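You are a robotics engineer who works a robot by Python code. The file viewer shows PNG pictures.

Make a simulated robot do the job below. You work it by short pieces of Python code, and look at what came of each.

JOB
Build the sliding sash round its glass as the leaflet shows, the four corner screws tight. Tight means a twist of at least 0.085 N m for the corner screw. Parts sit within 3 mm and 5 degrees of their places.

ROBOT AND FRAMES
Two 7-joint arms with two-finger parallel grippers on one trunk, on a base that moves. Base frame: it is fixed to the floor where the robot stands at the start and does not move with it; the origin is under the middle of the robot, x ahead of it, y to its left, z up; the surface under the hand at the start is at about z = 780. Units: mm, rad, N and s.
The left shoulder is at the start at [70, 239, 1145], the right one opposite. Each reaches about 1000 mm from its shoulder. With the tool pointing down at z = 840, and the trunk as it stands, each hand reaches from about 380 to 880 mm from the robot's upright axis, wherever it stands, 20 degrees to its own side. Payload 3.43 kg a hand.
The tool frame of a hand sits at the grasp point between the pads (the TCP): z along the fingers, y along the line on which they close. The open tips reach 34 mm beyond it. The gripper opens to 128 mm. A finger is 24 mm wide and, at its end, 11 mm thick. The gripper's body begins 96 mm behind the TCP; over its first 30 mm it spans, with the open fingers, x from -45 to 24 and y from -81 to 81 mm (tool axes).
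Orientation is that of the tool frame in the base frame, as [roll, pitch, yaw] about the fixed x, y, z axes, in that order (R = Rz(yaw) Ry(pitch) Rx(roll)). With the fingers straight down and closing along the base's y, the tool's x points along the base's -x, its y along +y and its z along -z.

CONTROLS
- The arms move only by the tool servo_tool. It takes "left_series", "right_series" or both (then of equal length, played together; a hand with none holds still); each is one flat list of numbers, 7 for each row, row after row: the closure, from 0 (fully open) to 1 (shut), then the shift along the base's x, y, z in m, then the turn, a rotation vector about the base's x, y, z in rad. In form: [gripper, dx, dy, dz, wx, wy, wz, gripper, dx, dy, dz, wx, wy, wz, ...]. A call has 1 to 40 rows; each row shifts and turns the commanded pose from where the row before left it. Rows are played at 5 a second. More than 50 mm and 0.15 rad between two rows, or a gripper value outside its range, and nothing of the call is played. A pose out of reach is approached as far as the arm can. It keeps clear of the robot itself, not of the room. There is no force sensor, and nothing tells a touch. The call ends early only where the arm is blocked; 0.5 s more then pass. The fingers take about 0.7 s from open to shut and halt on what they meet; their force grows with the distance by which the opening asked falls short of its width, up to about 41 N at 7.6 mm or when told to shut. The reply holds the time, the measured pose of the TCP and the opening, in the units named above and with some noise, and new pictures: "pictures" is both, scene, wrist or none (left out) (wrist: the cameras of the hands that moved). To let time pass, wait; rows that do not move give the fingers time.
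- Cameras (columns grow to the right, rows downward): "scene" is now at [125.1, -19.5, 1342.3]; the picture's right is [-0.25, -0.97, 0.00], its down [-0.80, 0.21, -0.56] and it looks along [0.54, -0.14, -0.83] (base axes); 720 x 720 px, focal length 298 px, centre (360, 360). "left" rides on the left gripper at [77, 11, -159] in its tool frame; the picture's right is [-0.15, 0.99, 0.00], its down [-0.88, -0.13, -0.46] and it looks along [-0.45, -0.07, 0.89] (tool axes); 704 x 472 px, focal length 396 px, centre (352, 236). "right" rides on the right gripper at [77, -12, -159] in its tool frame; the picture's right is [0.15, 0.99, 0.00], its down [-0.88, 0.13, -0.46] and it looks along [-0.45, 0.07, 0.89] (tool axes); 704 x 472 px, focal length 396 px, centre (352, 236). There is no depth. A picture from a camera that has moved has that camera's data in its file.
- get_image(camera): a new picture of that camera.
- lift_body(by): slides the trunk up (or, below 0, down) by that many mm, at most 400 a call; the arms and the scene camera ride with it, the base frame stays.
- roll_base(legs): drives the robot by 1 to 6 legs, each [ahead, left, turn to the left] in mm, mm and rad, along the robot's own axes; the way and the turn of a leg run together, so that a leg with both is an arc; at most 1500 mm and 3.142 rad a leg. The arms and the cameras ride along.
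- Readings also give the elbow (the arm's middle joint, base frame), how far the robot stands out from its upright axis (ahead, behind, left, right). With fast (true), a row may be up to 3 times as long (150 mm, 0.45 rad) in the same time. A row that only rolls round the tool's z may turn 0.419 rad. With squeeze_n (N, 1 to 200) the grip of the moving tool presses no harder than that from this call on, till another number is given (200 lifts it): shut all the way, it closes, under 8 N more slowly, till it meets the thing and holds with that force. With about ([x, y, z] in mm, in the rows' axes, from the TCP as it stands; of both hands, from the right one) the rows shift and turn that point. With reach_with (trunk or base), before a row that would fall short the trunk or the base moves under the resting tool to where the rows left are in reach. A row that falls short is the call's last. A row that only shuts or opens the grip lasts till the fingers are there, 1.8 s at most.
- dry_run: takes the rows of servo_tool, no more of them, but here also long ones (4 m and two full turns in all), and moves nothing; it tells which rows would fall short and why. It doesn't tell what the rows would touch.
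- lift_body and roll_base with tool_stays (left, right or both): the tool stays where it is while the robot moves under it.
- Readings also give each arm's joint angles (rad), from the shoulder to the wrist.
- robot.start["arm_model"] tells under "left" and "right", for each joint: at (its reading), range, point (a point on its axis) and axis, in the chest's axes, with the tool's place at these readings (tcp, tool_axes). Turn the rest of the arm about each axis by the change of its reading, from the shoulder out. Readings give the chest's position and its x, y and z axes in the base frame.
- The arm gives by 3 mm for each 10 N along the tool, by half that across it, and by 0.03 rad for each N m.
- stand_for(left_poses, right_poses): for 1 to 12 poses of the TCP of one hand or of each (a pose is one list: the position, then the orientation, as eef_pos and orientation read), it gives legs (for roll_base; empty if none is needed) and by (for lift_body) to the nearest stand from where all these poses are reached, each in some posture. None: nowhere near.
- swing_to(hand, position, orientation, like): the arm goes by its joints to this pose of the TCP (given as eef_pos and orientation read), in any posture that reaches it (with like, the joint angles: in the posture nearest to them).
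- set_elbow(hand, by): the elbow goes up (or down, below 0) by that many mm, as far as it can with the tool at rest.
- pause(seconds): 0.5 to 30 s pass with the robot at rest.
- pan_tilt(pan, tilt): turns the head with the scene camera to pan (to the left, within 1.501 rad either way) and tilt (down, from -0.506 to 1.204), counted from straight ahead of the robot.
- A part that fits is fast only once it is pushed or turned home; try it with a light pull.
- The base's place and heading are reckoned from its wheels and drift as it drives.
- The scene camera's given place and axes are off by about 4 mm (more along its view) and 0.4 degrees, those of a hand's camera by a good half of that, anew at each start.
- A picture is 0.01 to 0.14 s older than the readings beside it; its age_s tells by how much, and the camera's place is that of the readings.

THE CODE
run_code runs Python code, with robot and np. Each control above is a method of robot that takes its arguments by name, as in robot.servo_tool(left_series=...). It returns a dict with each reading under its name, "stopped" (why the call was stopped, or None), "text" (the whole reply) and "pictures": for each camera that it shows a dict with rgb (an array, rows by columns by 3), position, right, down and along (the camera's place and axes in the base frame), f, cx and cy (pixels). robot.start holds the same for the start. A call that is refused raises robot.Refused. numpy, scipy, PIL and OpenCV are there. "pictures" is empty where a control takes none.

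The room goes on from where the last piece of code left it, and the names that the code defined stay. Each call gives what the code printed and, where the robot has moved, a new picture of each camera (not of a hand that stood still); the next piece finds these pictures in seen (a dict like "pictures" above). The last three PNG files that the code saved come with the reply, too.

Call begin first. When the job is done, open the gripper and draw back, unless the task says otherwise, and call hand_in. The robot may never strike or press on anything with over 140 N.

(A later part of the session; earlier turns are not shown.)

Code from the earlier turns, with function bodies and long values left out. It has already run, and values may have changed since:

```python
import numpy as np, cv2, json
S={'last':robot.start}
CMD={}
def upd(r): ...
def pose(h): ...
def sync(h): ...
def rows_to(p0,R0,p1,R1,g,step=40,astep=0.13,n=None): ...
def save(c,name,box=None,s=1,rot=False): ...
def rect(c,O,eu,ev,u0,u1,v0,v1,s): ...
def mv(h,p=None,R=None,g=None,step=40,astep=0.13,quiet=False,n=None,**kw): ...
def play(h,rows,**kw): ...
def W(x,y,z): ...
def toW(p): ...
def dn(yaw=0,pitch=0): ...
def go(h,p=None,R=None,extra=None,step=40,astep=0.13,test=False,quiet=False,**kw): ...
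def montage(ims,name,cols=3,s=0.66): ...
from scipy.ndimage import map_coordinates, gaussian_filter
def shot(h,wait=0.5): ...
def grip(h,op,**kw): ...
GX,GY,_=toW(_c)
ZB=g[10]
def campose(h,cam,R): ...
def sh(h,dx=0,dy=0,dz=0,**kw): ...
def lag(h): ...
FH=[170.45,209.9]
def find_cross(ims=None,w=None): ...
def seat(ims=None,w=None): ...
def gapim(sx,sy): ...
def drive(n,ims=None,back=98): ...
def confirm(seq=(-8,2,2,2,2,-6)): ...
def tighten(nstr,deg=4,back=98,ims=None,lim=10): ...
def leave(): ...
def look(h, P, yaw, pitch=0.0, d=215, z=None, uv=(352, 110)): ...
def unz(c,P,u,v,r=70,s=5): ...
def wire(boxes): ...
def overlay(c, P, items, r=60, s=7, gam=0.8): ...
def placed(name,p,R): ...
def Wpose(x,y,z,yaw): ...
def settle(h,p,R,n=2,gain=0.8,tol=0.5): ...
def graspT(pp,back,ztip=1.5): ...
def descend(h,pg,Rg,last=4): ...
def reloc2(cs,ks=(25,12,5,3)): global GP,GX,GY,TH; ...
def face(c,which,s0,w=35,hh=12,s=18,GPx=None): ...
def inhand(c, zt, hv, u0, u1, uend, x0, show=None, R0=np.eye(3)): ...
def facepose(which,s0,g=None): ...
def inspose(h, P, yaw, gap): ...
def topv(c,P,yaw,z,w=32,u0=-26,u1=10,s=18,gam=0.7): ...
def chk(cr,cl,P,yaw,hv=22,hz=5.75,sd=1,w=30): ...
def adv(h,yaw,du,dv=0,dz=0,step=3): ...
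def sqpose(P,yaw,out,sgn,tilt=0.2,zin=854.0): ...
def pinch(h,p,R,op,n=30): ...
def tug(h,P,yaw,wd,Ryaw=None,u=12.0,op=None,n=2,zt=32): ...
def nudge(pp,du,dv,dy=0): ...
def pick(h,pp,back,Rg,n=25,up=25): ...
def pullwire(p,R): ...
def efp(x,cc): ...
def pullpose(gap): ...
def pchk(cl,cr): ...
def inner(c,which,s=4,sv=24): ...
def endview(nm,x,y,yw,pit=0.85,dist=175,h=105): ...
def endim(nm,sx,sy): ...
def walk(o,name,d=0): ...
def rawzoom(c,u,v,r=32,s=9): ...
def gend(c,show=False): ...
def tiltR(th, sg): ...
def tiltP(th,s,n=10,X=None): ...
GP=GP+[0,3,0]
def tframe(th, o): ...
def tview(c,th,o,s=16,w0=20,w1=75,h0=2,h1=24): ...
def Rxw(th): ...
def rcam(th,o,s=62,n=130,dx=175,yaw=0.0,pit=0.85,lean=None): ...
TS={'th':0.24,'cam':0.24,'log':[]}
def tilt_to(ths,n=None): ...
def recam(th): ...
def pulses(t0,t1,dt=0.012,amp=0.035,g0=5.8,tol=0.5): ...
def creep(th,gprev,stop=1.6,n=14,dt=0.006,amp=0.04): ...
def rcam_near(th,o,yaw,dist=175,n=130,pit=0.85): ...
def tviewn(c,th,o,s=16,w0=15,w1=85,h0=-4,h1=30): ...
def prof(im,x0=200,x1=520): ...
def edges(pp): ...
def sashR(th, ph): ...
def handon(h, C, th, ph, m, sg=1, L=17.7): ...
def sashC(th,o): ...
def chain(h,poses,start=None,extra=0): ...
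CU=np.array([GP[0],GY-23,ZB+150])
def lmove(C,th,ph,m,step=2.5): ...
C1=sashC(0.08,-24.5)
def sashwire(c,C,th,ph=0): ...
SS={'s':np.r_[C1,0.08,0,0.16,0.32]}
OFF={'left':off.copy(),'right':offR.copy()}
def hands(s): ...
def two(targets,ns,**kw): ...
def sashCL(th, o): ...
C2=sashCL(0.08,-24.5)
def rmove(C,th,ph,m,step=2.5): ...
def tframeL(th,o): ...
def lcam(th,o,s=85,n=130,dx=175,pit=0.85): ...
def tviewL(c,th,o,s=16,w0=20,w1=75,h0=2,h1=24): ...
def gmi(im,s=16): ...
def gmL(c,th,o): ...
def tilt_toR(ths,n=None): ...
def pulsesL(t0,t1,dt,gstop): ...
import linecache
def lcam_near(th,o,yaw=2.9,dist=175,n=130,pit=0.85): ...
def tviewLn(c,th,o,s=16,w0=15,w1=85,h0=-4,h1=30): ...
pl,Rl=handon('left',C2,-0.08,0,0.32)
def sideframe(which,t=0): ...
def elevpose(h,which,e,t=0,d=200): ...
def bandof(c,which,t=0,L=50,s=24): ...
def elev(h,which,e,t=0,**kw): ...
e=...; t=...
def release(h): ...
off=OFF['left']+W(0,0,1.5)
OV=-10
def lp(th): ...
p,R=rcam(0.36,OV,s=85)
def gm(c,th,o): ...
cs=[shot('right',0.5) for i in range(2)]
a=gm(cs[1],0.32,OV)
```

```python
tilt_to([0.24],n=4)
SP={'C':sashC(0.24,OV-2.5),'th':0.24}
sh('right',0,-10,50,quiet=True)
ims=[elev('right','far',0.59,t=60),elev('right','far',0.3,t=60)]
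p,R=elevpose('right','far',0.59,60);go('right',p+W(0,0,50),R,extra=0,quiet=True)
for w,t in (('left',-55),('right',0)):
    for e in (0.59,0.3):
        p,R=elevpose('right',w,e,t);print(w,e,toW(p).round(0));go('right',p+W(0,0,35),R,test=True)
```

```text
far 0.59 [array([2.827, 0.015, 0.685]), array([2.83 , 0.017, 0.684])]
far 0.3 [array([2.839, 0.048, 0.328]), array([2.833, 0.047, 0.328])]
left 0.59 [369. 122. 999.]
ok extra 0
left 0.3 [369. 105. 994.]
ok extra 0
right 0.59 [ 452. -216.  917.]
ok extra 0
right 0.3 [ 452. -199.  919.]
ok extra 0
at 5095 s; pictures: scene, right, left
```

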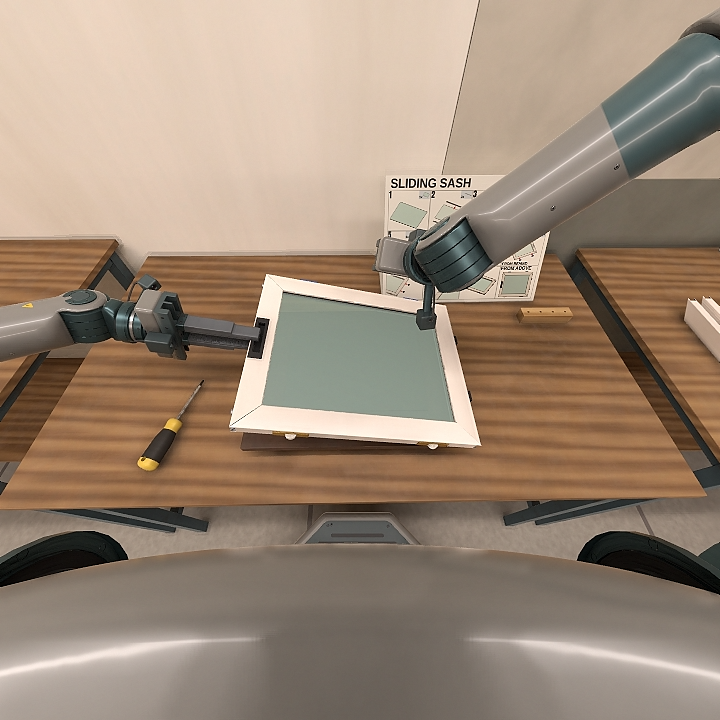

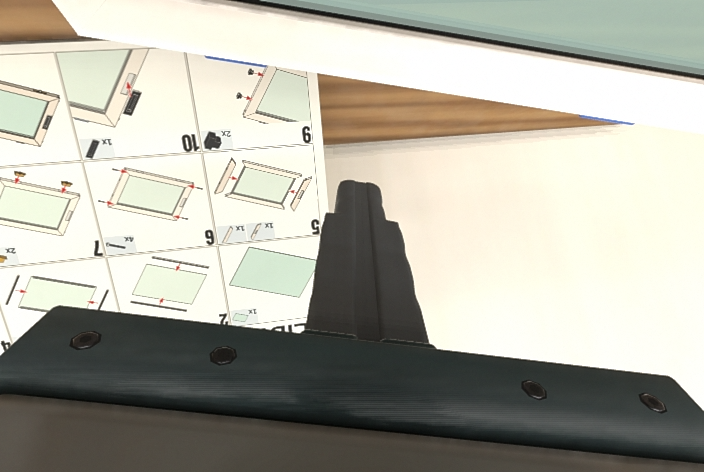

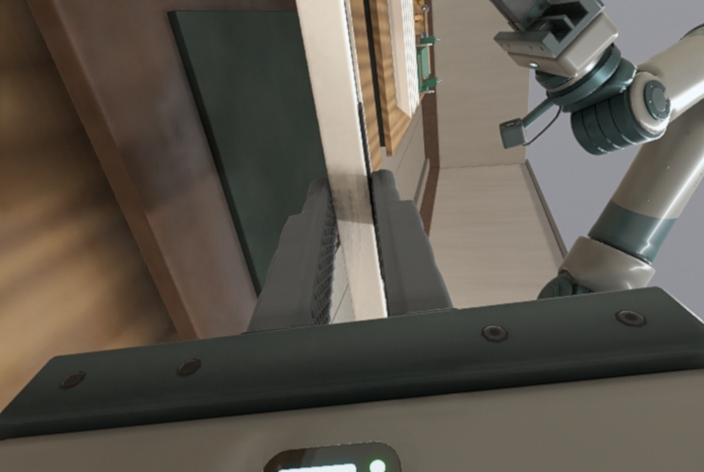

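```python
ims+=[elev('right','left',0.59,t=-55),elev('right','left',0.3,t=-55)]
p,R=elevpose('right','left',0.59,-55);go('right',p+W(0,0,50),R,extra=0,quiet=True)
p,R=elevpose('right','far',0.59,60);go('right',p+W(-60,0,70),R,extra=0,quiet=True)
ims+=[elev('right','right',0.59),elev('right','right',0.3)]
p,R=elevpose('right','right',0.59);go('right',p+W(0,0,60),R,extra=0,quiet=True)
montage(ims,'t.png',cols=4,s=1)
```

```text
left 0.59 [array([1.397, 0.01 , 0.669]), array([1.403, 0.009, 0.669])]
left 0.3 [array([2.106, 0.009, 0.31 ]), array([2.116, 0.012, 0.31 ])]
right 0.59 [array([1.39 , 0.008, 0.704]), array([1.385, 0.009, 0.705])]
right 0.3 [array([2.139, 0.01 , 0.327]), array([2.141, 0.01 , 0.328])]
at 5125 s; pictures: scene, right, t.png
```

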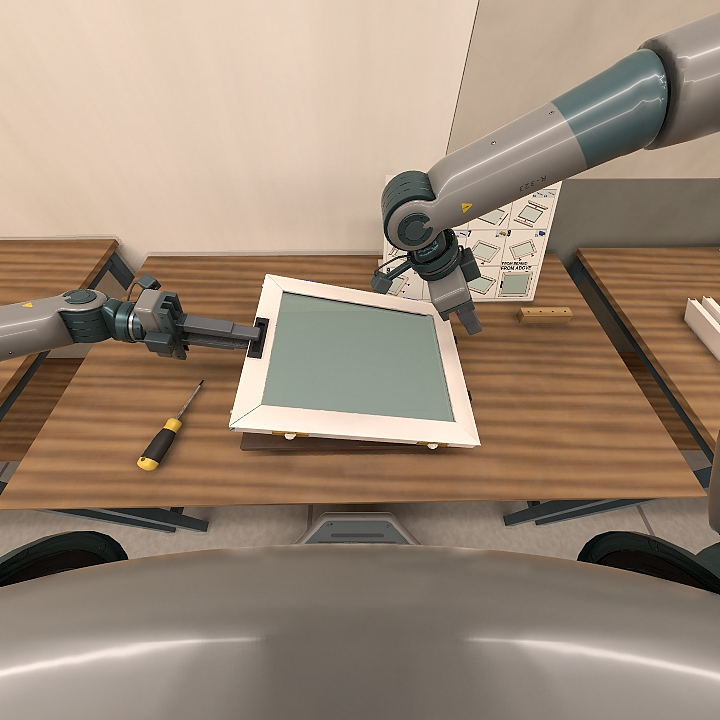

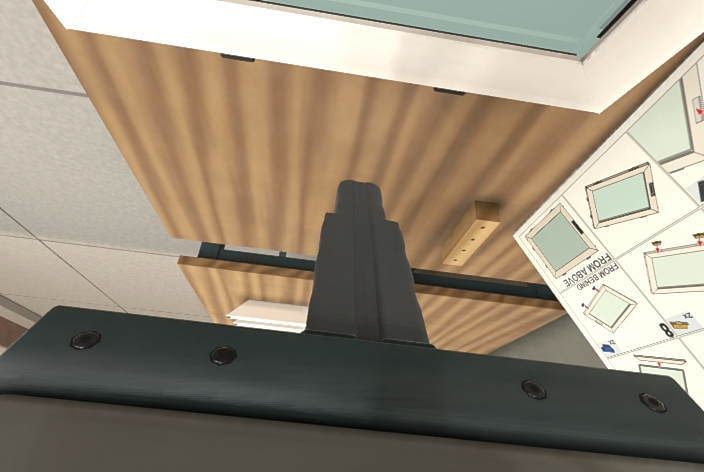

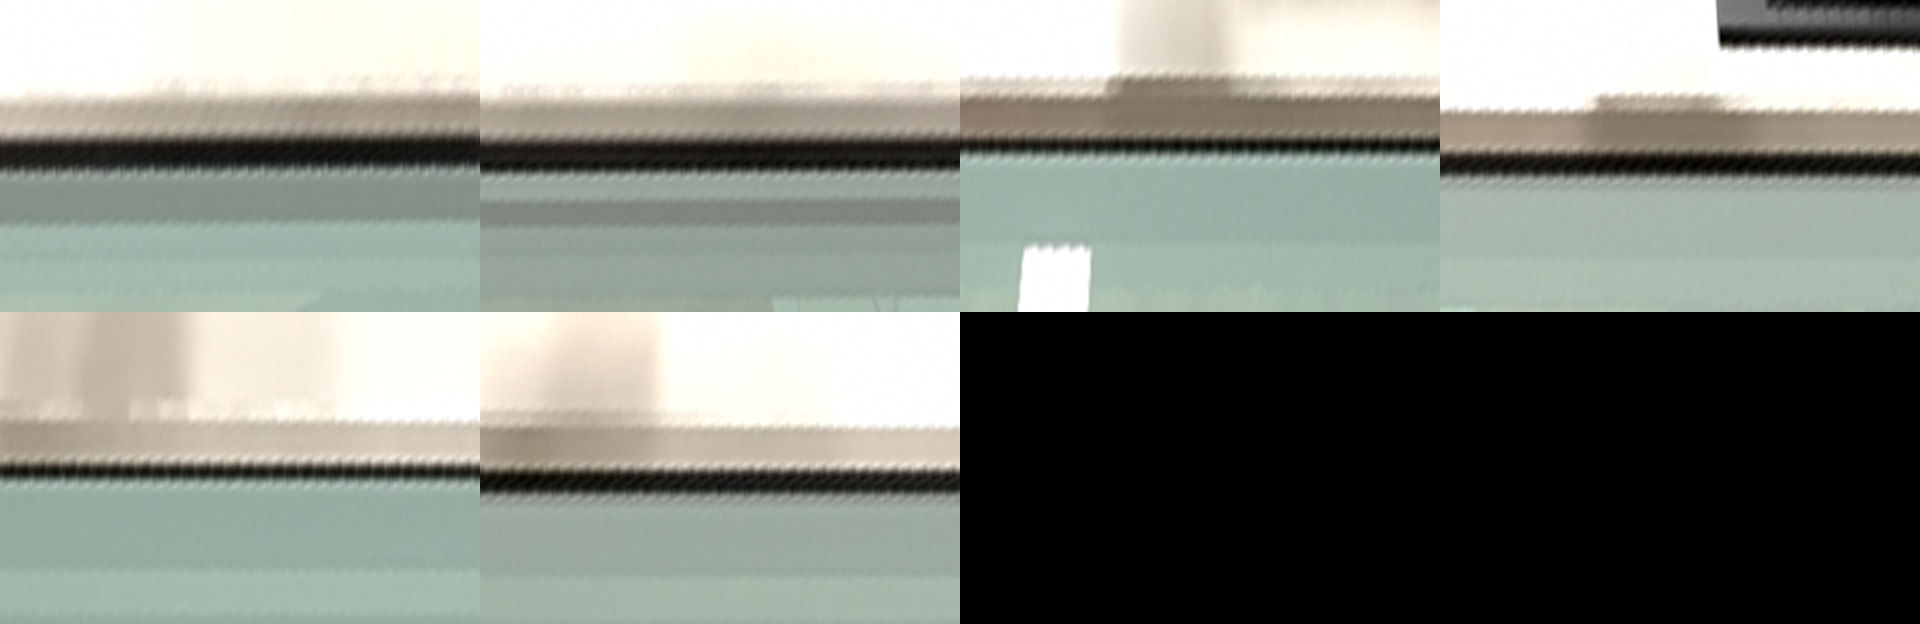

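```python
p,R=rcam(0.38,OV,s=85);go('right',p+W(-40,-20,60),R,extra=0,quiet=True);go('right',p,R,extra=0,quiet=True);TS['cam']=0.36
tilt_to([0.34],n=4)
def pulse(th):
    base=min(th-0.04,0.365);tilt_to([th,base]) if th-base<0.0449 else tilt_to([th,base],n=1)
    c=shot('right',0.5);a=gm(c,TS['th'],OV);TS['a']=a;print('%.3f gap %.2f corner %.1f h %.1f'%(th,*a[:3]));return a[0]
def walkto(th,gprev,stop,n=25,dt=0.005):
    for i in range(n):
        g=pulse(th)
        if g<stop or g>gprev+0.8: break
        if gprev-g<0.25: th+=dt
        elif gprev-g>1.6: th-=dt
        gprev=g
    save(TS['a'][3],'t.png');return th,g
print(walkto(0.385,14.26,5.0))
```

```text
0.385 gap 13.89 corner 39.3 h 14.4
0.385 gap 13.96 corner 39.2 h 14.3
0.390 gap 13.95 corner 39.1 h 14.3
0.395 gap 13.94 corner 39.2 h 14.3
0.400 gap 13.84 corner 39.1 h 14.3
0.405 gap 13.13 corner 39.1 h 14.4
0.405 gap 12.62 corner 39.1 h 14.1
0.405 gap 12.70 corner 37.6 h 11.9
0.410 gap 12.54 corner 38.6 h 13.6
0.415 gap 11.81 corner 38.7 h 13.7
0.415 gap 11.38 corner 38.8 h 12.2
0.415 gap 11.41 corner 37.5 h 12.4
0.420 gap 11.21 corner 37.6 h 12.3
0.425 gap 10.80 corner 37.8 h 12.3
0.425 gap 10.51 corner 38.1 h 13.5
0.425 gap 10.52 corner 38.4 h 13.4
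0.430 gap 0.31 corner 39.9 h 13.5
(0.43000000000000005, np.float64(0.31287686152826666))
at 5162 s; pictures: scene, right, left, t.png
```

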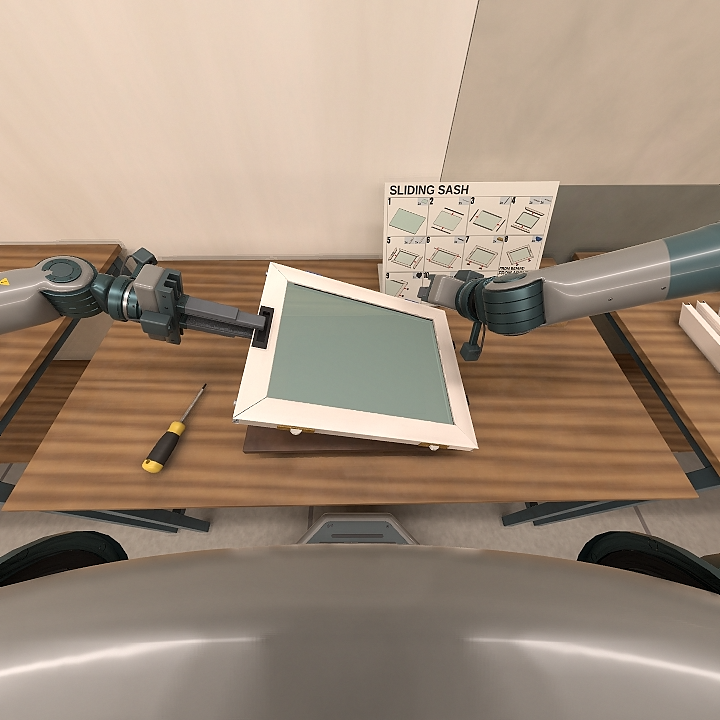

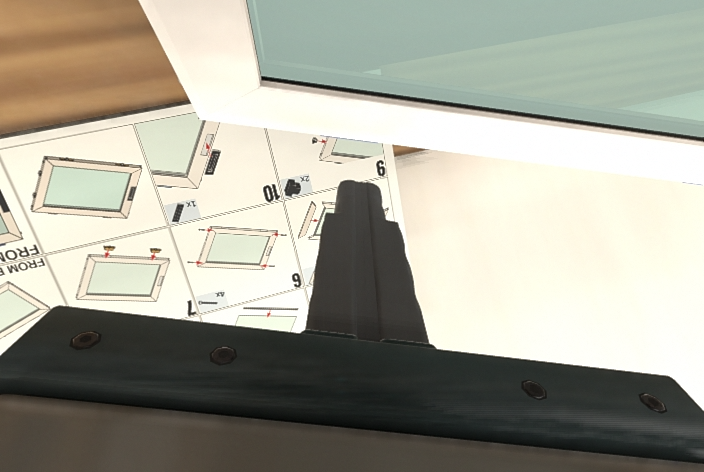

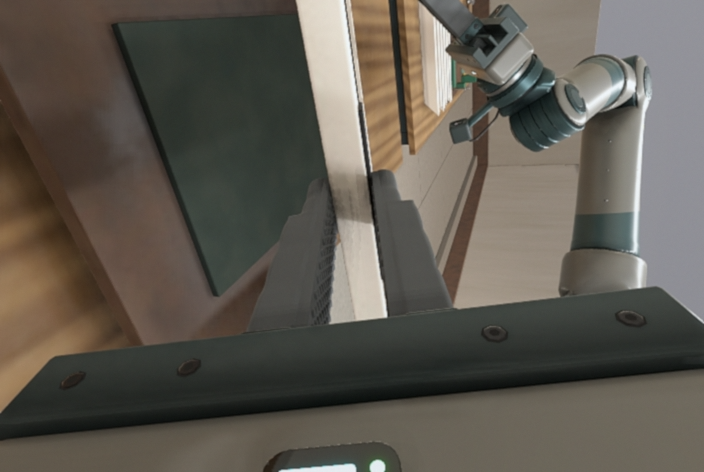

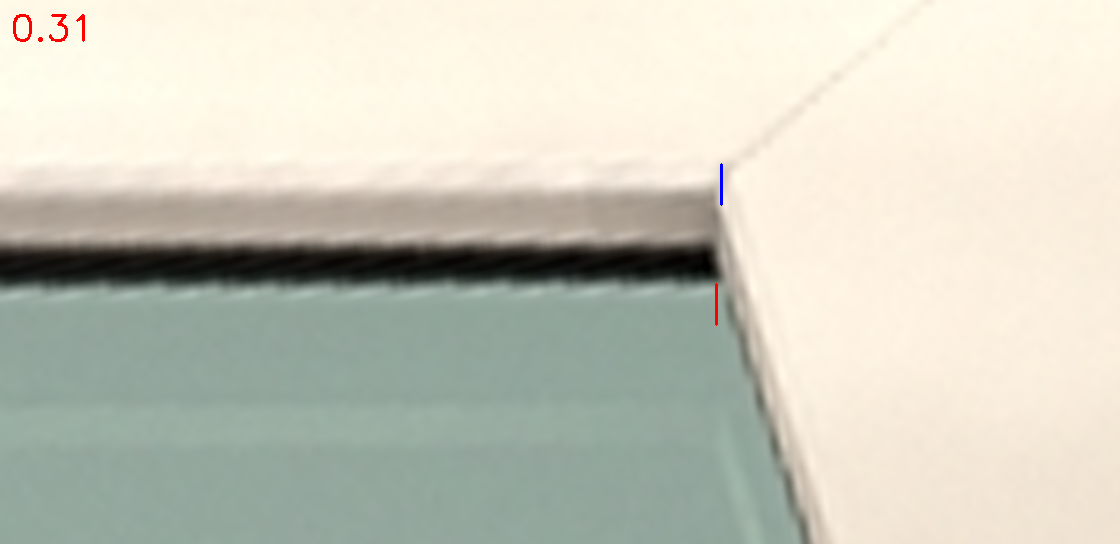

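```python
tilt_to([0.24],n=5)
p,R=rcam(0.26,OV,s=85);go('right',p+W(0,0,30),R,extra=0,quiet=True)
p,R=rcam(0.24,OV,s=290,yaw=0.25,n=135);go('right',p+W(0,0,20),R,extra=0,quiet=True);go('right',p,R,extra=0)
c=shot('right');save(tview(c,0.24,OV,s=16,w0=335,w1=405,h0=-4,h1=30),'t.png')
```

```text
right W [ 556.3   81.6 1007. ] err [ 0.5 -2.5  2.4] [0.004 0.001 0.001] q [ 1.79  0.18 -1.92  2.15 -2.55  1.27 -1.02] t 5169.9
at 5170 s; pictures: scene, right, left, t.png
```

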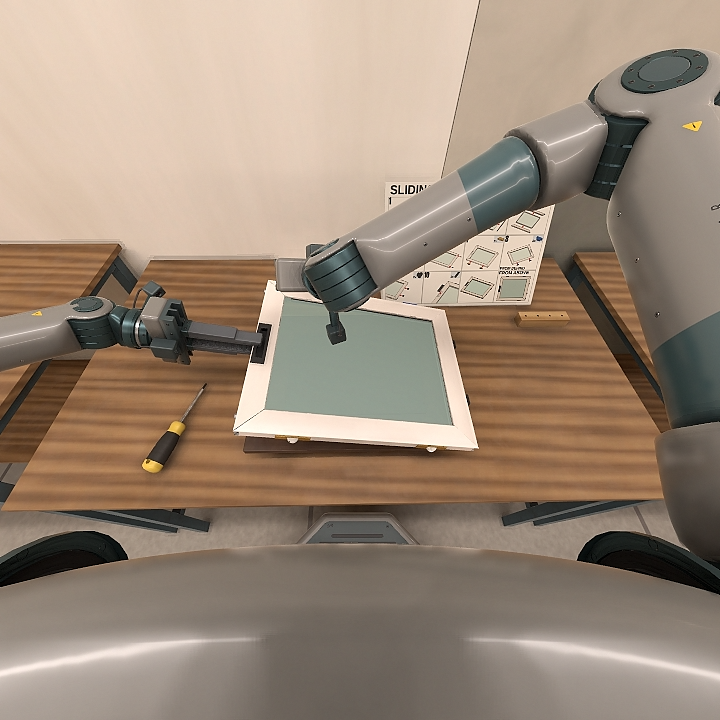

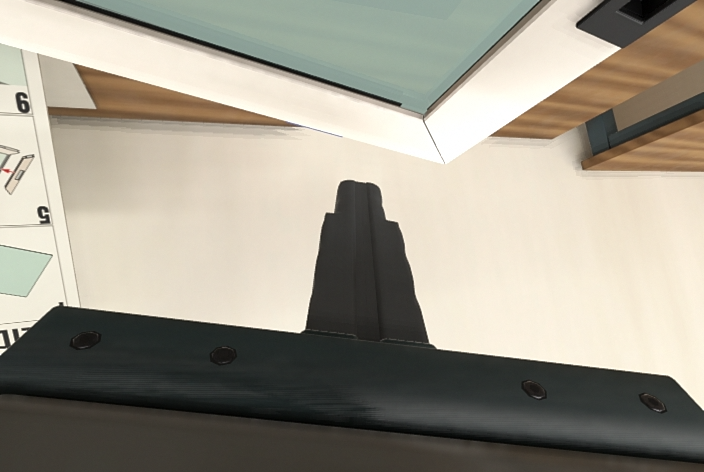

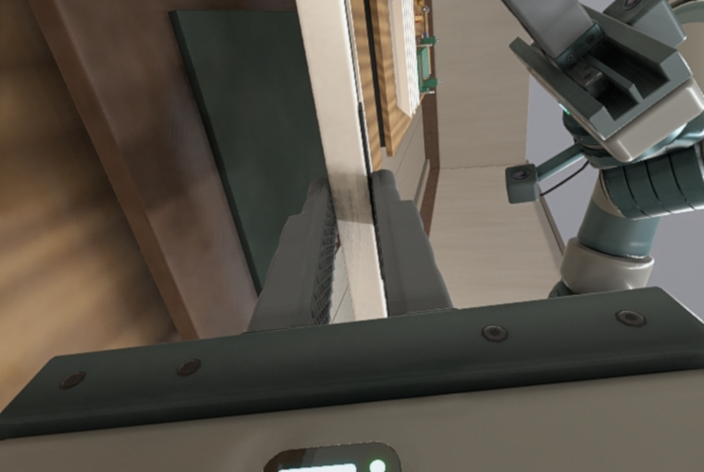

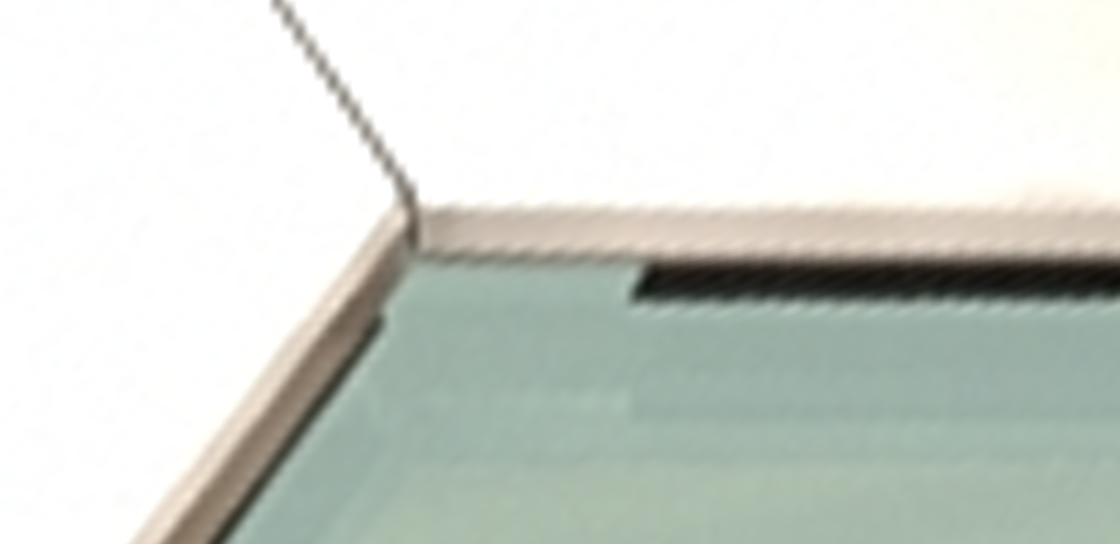

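```python
sh('right',0,-20,50,quiet=True);go('right',W(470,-330,1040),dn(0.0,0.5),extra=0,quiet=True)
lmove(sashC(0.24,-1e-6),0.24,0,0,step=2)
lmove(sashC(0.24,23.0),0.24,0,0,step=2.5)
print(grip('left',0,squeeze_n=20))
for th in (0.18,0.12,0.06,0.02,0.0): lmove(sashC(th,23.0),th,0,0.24-th,step=4 if th>0.03 else 2)
for i in range(3):
    sh('left',0,0,-1.5,step=1,quiet=True);upd(robot.pause(seconds=0.5));print(toW(pose('left')[0]),lag('left'))
C0=sashC(0,21.0);save(sashwire(shot('left'),C0,0),'t.png')
```

```text
left W [437.6 200.8 952.7] err [-1.  -1.1  1.8] [ 0.004  0.    -0.004] q [ 1.16  1.29 -1.6   1.99 -0.3   0.77 -0.23] t 5177.4
left W [437.8 224.2 951.8] err [-0.7 -0.7  0.9] [ 0.004  0.    -0.004] q [ 1.15  1.32 -1.58  1.95 -0.29  0.84 -0.26] t 5179.7
20.0
left W [438.8 230.6 929.4] err [0.2 0.6 2.6] [-0.01   0.003 -0.002] q [ 1.09  1.3  -1.58  1.91 -0.26  0.86 -0.33] t 5182.0
left W [438.3 233.8 904.6] err [-0.3  0.1  2.1] [-0.01   0.003 -0.002] q [ 1.04  1.28 -1.58  1.86 -0.25  0.87 -0.39] t 5183.9
left W [438.2 236.  880.5] err [-0.4  0.2  2.5] [-0.001  0.002 -0.004] q [ 1.03  1.26 -1.62  1.82 -0.22  0.88 -0.46] t 5185.8
left W [437.6 237.5 863.6] err [-0.9  1.2  1.9] [-0.001  0.002 -0.004] q [ 1.    1.24 -1.62  1.79 -0.22  0.88 -0.49] t 5187.9
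left W [437.7 236.8 856.5] err [-0.9  0.5  3. ] [-0.003  0.003 -0.004] q [ 0.99  1.23 -1.62  1.77 -0.21  0.89 -0.51] t 5189.3
[439.0565 237.52   855.7   ] [0.5 1.2 3.7]
[439.0565 237.52   855.6   ] [0.5 1.2 5.1]
[439.0565 237.52   855.3   ] [0.5 1.2 6.3]
at 5193 s; pictures: scene, right, left, t.png
```

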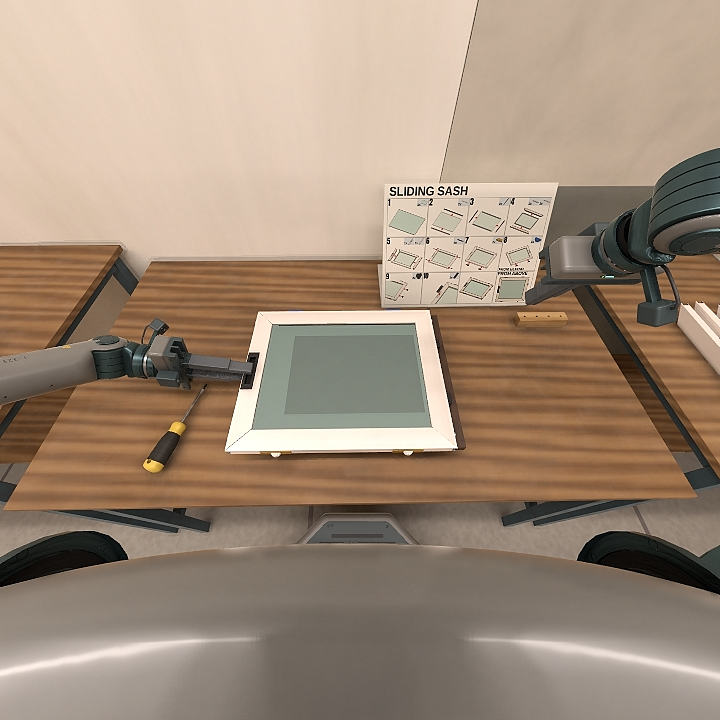

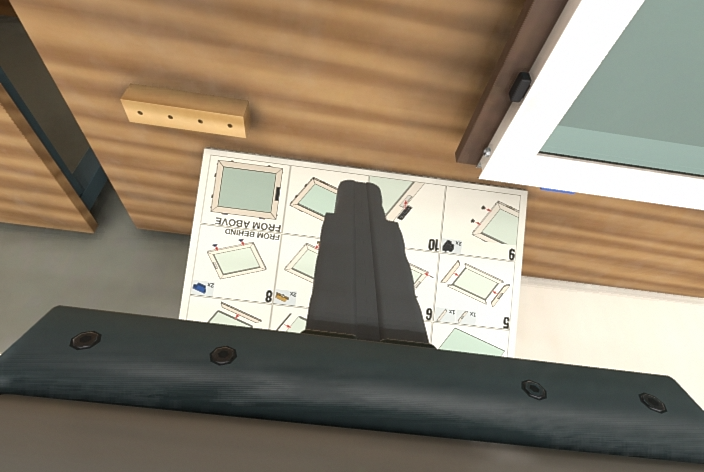

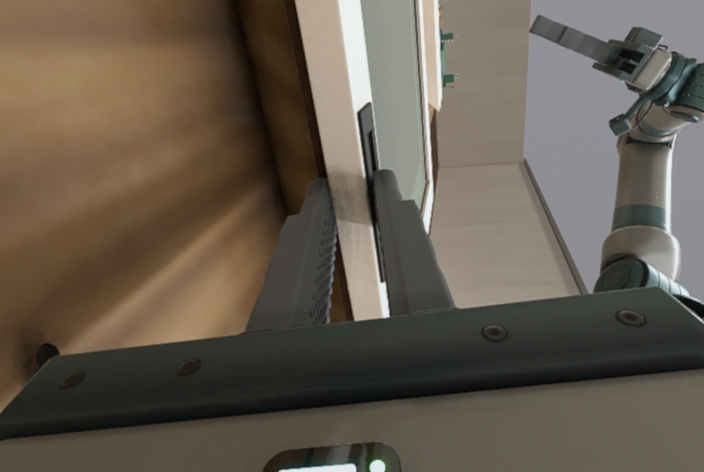

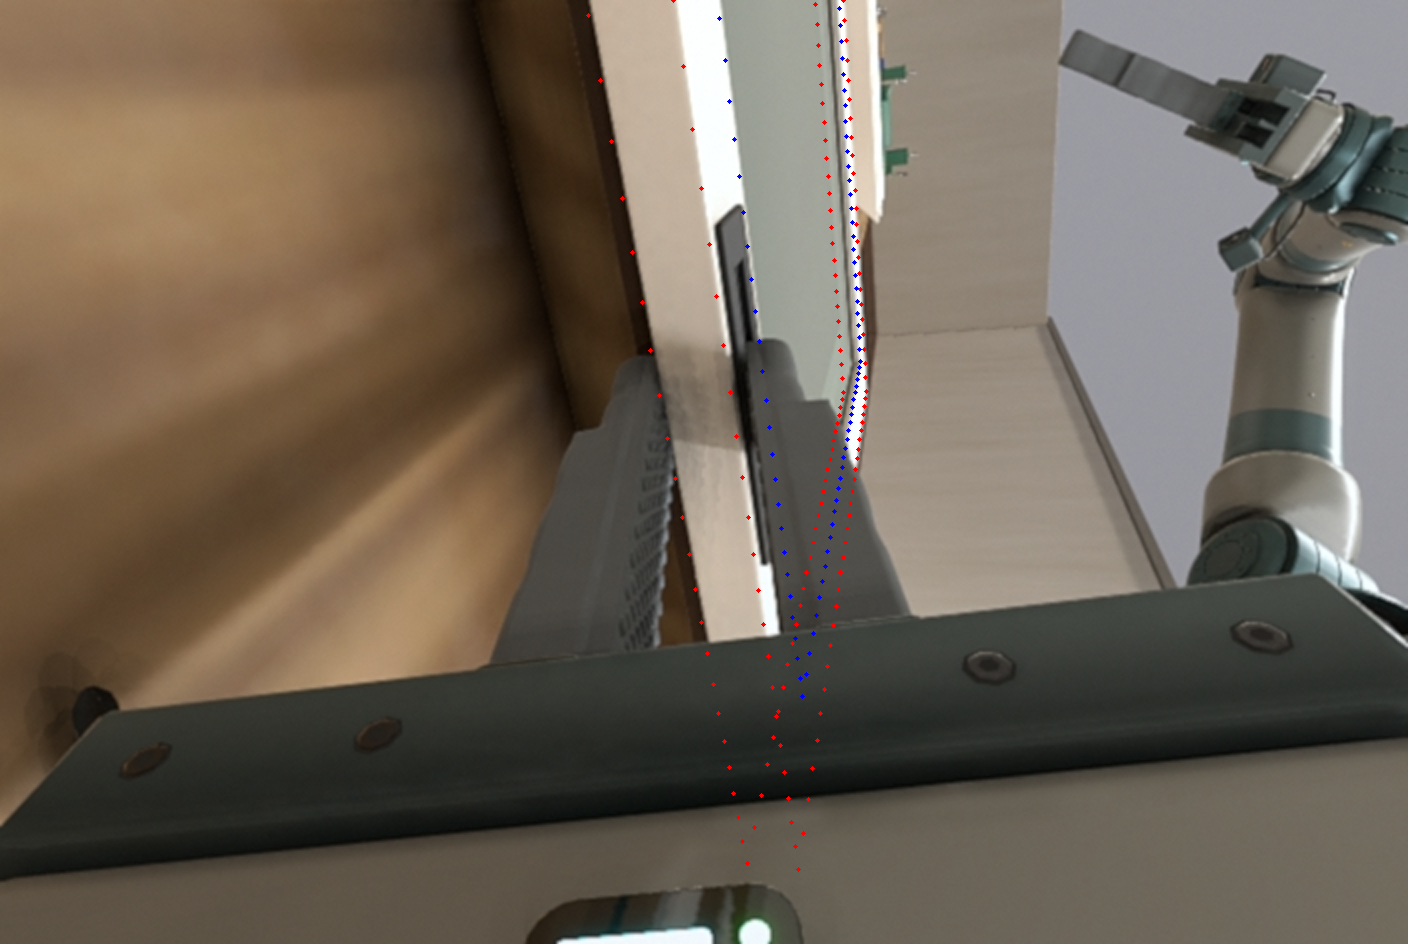

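```python
sh('left',0,0,3.5,step=2,quiet=True);release('left')
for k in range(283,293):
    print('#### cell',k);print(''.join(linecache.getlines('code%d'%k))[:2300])
```

```text
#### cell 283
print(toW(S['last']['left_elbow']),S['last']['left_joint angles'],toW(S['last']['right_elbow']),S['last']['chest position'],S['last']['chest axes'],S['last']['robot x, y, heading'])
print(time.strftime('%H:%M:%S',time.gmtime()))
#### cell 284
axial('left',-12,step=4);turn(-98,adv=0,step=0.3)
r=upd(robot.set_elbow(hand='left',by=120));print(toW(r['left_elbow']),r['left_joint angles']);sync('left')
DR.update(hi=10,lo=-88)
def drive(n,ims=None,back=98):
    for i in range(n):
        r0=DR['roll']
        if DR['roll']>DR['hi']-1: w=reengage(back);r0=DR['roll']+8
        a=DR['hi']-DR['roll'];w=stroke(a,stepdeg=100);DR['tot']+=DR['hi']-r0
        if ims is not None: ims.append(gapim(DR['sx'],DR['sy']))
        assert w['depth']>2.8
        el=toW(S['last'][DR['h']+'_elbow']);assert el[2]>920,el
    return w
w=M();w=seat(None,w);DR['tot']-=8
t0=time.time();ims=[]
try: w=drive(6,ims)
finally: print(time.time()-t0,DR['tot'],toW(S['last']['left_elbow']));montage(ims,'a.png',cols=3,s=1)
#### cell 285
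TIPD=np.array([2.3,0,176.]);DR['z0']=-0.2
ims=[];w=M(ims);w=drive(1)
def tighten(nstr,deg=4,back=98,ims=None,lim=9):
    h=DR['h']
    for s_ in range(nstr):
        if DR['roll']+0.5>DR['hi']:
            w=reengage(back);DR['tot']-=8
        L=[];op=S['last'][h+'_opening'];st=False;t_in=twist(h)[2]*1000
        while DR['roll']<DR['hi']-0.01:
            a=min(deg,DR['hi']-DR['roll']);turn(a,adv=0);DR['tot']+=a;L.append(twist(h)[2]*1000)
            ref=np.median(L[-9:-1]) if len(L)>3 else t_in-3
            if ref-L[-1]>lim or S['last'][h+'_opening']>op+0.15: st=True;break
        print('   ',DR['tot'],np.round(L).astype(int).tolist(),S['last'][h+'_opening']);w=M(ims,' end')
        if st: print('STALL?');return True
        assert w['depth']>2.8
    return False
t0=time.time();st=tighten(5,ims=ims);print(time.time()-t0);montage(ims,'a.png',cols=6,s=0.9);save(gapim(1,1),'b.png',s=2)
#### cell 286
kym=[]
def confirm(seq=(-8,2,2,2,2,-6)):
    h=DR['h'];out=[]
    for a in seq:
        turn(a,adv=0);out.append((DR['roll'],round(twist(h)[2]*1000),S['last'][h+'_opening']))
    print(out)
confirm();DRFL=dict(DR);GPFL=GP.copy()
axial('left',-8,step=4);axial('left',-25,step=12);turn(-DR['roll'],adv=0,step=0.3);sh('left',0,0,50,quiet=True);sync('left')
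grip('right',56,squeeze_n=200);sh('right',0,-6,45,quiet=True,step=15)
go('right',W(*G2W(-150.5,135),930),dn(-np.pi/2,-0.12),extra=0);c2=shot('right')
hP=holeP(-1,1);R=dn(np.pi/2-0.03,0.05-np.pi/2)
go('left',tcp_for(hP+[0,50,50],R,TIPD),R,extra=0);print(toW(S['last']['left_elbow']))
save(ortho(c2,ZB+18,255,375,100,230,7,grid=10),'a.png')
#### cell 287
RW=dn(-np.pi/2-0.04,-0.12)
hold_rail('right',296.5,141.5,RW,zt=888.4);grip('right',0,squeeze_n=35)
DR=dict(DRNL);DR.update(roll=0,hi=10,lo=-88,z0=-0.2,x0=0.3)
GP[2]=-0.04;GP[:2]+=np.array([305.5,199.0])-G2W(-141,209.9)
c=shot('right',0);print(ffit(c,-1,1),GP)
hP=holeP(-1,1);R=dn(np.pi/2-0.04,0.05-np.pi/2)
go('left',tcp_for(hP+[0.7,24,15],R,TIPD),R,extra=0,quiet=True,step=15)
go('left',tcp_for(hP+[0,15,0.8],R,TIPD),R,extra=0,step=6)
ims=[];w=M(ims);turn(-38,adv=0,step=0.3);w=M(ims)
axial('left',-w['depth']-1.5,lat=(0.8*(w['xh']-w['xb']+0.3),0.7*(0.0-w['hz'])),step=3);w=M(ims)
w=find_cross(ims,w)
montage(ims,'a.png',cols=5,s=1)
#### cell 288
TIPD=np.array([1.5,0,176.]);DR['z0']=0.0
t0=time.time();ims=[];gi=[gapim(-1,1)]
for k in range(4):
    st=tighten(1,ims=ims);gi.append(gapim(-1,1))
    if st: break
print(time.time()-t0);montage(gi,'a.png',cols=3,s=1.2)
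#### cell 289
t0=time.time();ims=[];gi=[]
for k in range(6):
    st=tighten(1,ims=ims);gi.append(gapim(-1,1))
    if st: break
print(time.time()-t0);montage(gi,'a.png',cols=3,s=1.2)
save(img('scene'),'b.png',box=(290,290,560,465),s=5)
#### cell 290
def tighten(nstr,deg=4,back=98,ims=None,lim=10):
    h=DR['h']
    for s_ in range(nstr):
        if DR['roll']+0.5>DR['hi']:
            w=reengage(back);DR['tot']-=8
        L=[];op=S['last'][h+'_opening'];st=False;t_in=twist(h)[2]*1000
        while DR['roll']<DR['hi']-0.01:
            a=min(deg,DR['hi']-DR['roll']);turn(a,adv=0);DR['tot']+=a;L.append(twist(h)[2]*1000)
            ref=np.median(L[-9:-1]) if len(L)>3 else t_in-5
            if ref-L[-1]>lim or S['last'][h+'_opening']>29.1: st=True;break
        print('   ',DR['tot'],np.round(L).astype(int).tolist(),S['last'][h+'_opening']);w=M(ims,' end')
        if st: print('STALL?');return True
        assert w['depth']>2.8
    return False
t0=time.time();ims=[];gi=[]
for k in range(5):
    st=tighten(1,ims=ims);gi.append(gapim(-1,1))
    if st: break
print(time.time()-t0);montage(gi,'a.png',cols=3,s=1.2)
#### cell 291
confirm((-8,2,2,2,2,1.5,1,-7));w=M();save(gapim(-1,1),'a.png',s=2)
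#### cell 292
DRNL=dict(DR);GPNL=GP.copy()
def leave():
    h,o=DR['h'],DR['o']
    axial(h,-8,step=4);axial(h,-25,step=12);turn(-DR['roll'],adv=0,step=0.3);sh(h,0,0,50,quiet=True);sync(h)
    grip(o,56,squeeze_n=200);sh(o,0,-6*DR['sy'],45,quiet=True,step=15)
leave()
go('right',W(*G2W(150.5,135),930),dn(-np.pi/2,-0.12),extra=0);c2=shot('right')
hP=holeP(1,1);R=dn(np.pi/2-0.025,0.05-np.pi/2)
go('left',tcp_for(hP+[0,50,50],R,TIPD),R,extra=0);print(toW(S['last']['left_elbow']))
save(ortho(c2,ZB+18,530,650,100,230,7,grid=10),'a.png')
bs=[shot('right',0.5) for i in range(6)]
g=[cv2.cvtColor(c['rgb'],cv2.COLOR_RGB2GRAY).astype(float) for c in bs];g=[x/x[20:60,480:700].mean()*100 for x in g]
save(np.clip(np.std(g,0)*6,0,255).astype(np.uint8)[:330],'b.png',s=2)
at 5202 s; pictures: scene, left
```

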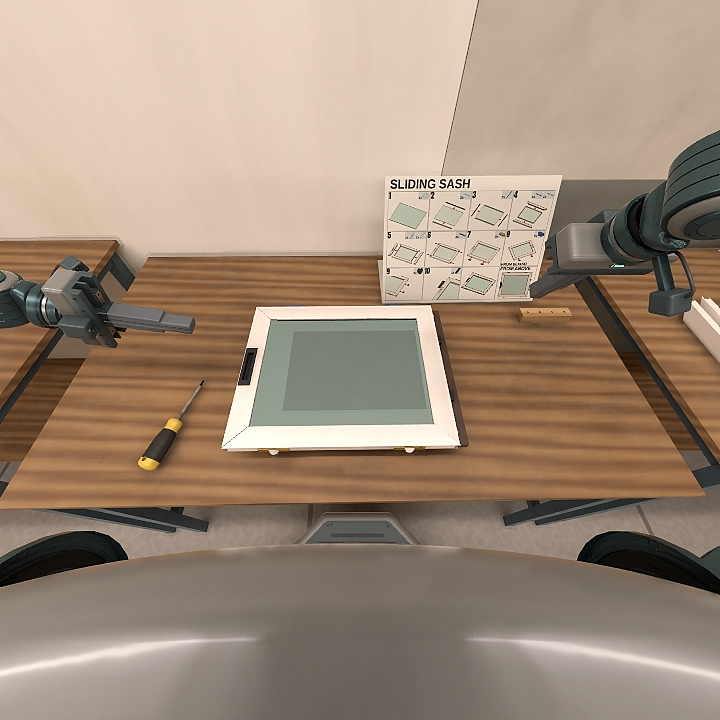

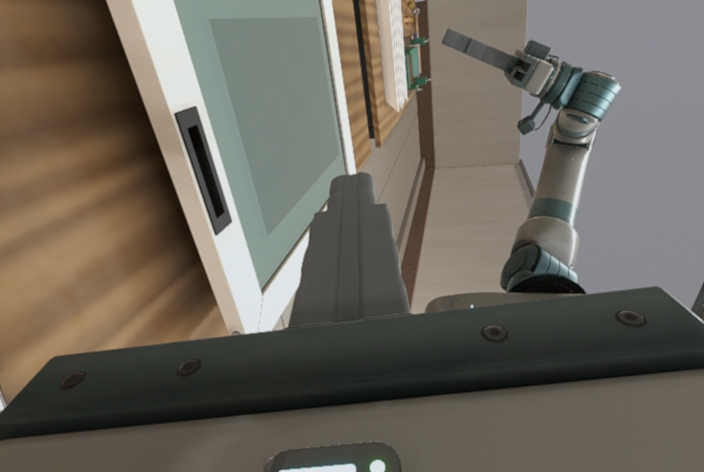

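```python
YS={'y':C0[1]+2}   # running estimate of the sash centre's Y
def flatcam(h,side,dx=175,s_in=85,yaw=0.0,n=130):
    Y=YS['y']+side*(FH[1]-s_in);return campose(h,W(GP[0]+FH[0]-40-dx,Y,ZB+n),dn(yaw,0.85))
def gflat(c,side,s=16,half=45):
    # far rail's inner face, mirrored so that the corner lies to the right
    Yc=YS['y']+side*(FH[1]-40)
    im=rect(c,W(GP[0]+FH[0]-40,Yc,ZB),W(0,side,0),np.array([0,0,1.]),-half-25,25,-4,30,s)
    g=im.astype(float).mean(2);gs=gaussian_filter(g,3)
    r0=gs[:,40:200].mean(1).argmin();r1=r0-25+gs[r0-25:r0+26,300:420].mean(1).argmin()
    row=gaussian_filter(g[r1+2:r1+10].mean(0),4);d=np.diff(row)
    i=300+np.argmax(row[300:]>row[:300].mean()+50);i=i-12+d[i-12:i+13].argmax()
    w=np.maximum(d[i-12:i+13]-0.5*d[i],0);e=(i+w@np.arange(-12,13)/w.sum())/s
    row2=g[r1-58:r1-36].mean(0);d=np.diff(gaussian_filter(row2,4));j0=i-30;j=j0+d[j0:min(j0+330,len(d)-14)].argmax()
    w=np.maximum(d[j-12:j+13]-0.5*d[j],0);k=(j+w@np.arange(-12,13)/w.sum())/s
    im=im.copy();cv2.line(im,(int(e*s),r1+20),(int(e*s),r1+60),(255,0,0),2);cv2.line(im,(int(k*s),r1-100),(int(k*s),r1-60),(0,0,255),2)
    cv2.putText(im,'%.2f'%(k-e),(int(k*s)-300,60),0,1.6,(255,0,0),3)
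    return k-e,side*(k-half-25),30-r1/s,im[:, max(int(k*s)-420,0):][:,:560]
p,R=flatcam('right',1,s_in=100);go('right',p+W(-30,-40,70),R,extra=0,quiet=True);go('right',p,R,extra=0)
c=shot('right');a=gflat(c,1);print(np.round(a[:3],2));save(a[3],'t.png');YS['y']+=a[1]
RT=tiltR(0.3,1)
def tapP(gap,side=1,R=None):
    R=RT if R is None else R
    return W(GP[0],YS['y']+side*(FH[1]+gap),ZB+16.5)-34.7*R[:,2]
go('left',tapP(45)+W(0,0,40),RT,extra=0,quiet=True);go('left',tapP(40),RT,extra=0,step=10,quiet=True);settle('left',tapP(40),RT)
OT=CMD['left'][0]-tapP(40);print(toW(OT))
```

```text
right W [562.5 133.  926.2] err [-2.  -2.5  3.9] [-0.002  0.001  0.002] q [ 1.79 -0.18 -2.04  1.83 -2.27  1.44 -0.96] t 5205.8
[14.31 -1.08 13.12]
left W [437.4 293.6 865.1] err [-0.5 -0.1 -1.1] [0.002 0.003 0.   ]
[ 0.1747 -0.6358 -4.138 ]
at 5211 s; pictures: scene, right, left, t.png
```

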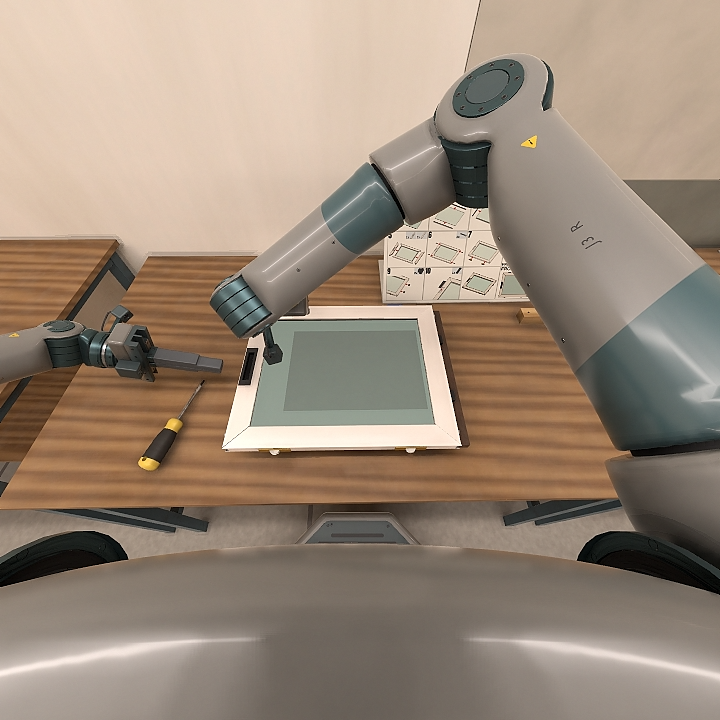

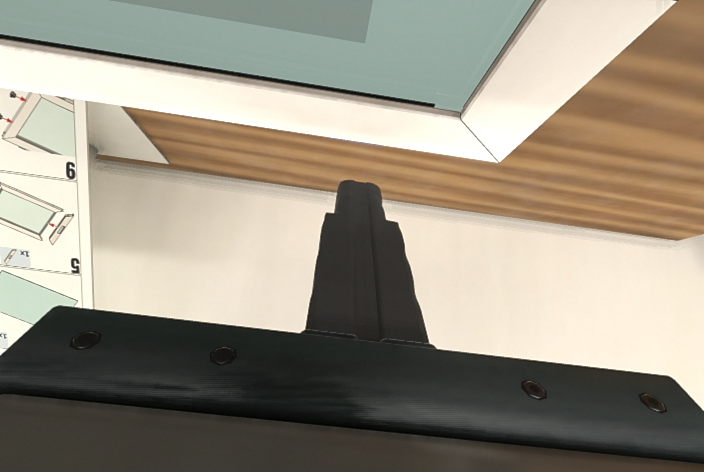

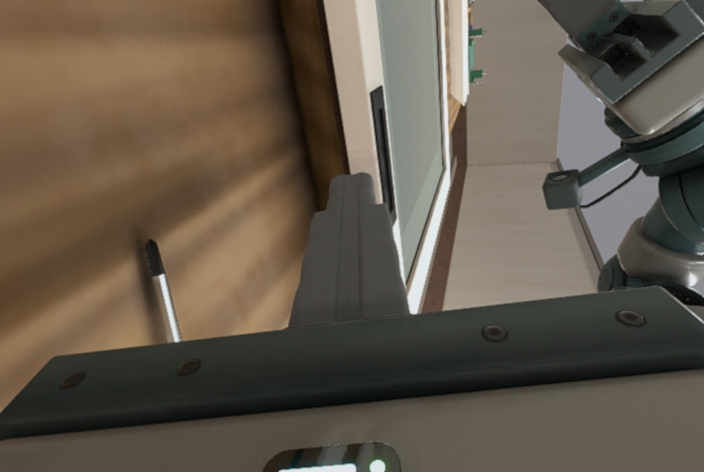

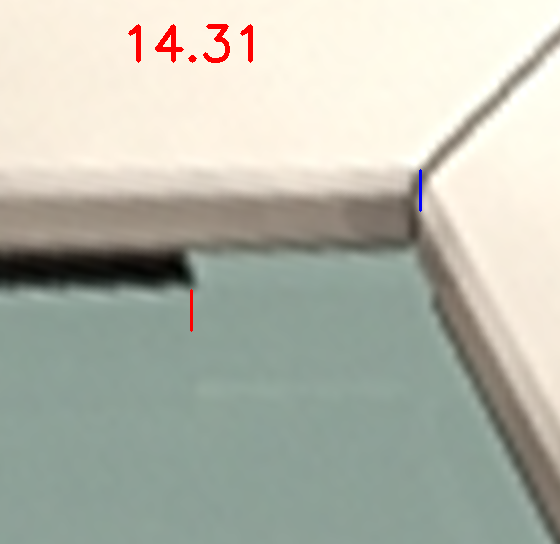

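```python
def tap(v=115,over=5.0,n=2,side=1,h='left',R=None,OT_=None):
    R=RT if R is None else R;o=OT if OT_ is None else OT_
    d=v*0.2*n;mv(h,tapP(d-over,side,R)+o,R,step=20,quiet=True)
    p,_=CMD[h];p1=tapP(-over,side,R)+o;r=play(h,rows_to(p,R,p1,R,1.0,n=n));CMD[h]=(p1,R)
    if r.get('stopped'): print(r['text']);sync(h)
    YS['y']-=side*over;lg=lag(h);mv(h,p1+W(0,side*12,0),R,step=12,quiet=True);return lg
def chk_gap(side=1,h='right',wait=0.5):
    c=shot(h,wait);a=gflat(c,side);YS['y']+=a[1];YS['a']=a;print('gap %.2f sash dy %.1f y-GY %.1f h %.1f'%(a[0],a[1],YS['y']-GY,a[2]));return a[0]
print(tap());chk_gap();save(YS['a'][3],'t.png')
```

```text
[0.2 3.9 3.1]
gap 14.10 sash dy 4.1 y-GY 23.2 h 12.3
at 5214 s; pictures: scene, left, t.png
```

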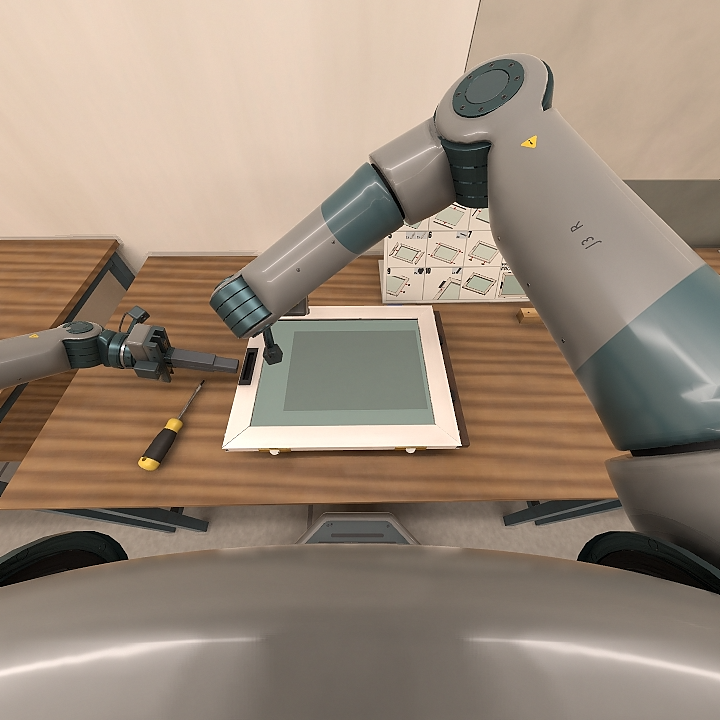

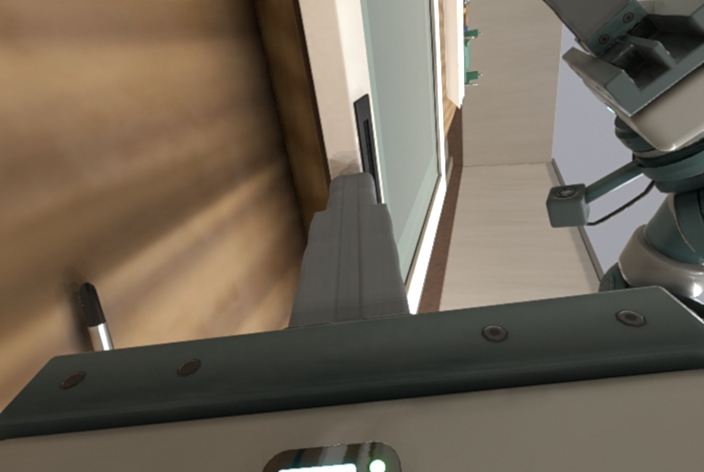

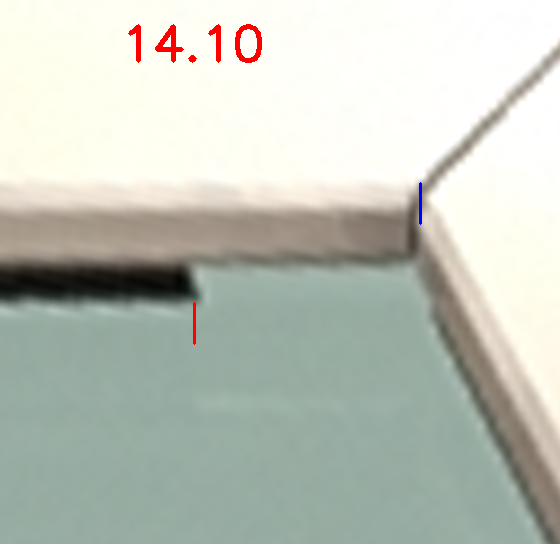

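```python
for ov in (9,12):
    print(tap(over=ov));chk_gap()
save(YS['a'][3],'t.png')
```

```text
[-0.8  6.   4.2]
gap 13.73 sash dy 5.4 y-GY 19.7 h 13.4
[0.1 5.7 3.7]
gap 13.37 sash dy 5.3 y-GY 13.0 h 12.8
at 5220 s; pictures: scene, left, t.png
```

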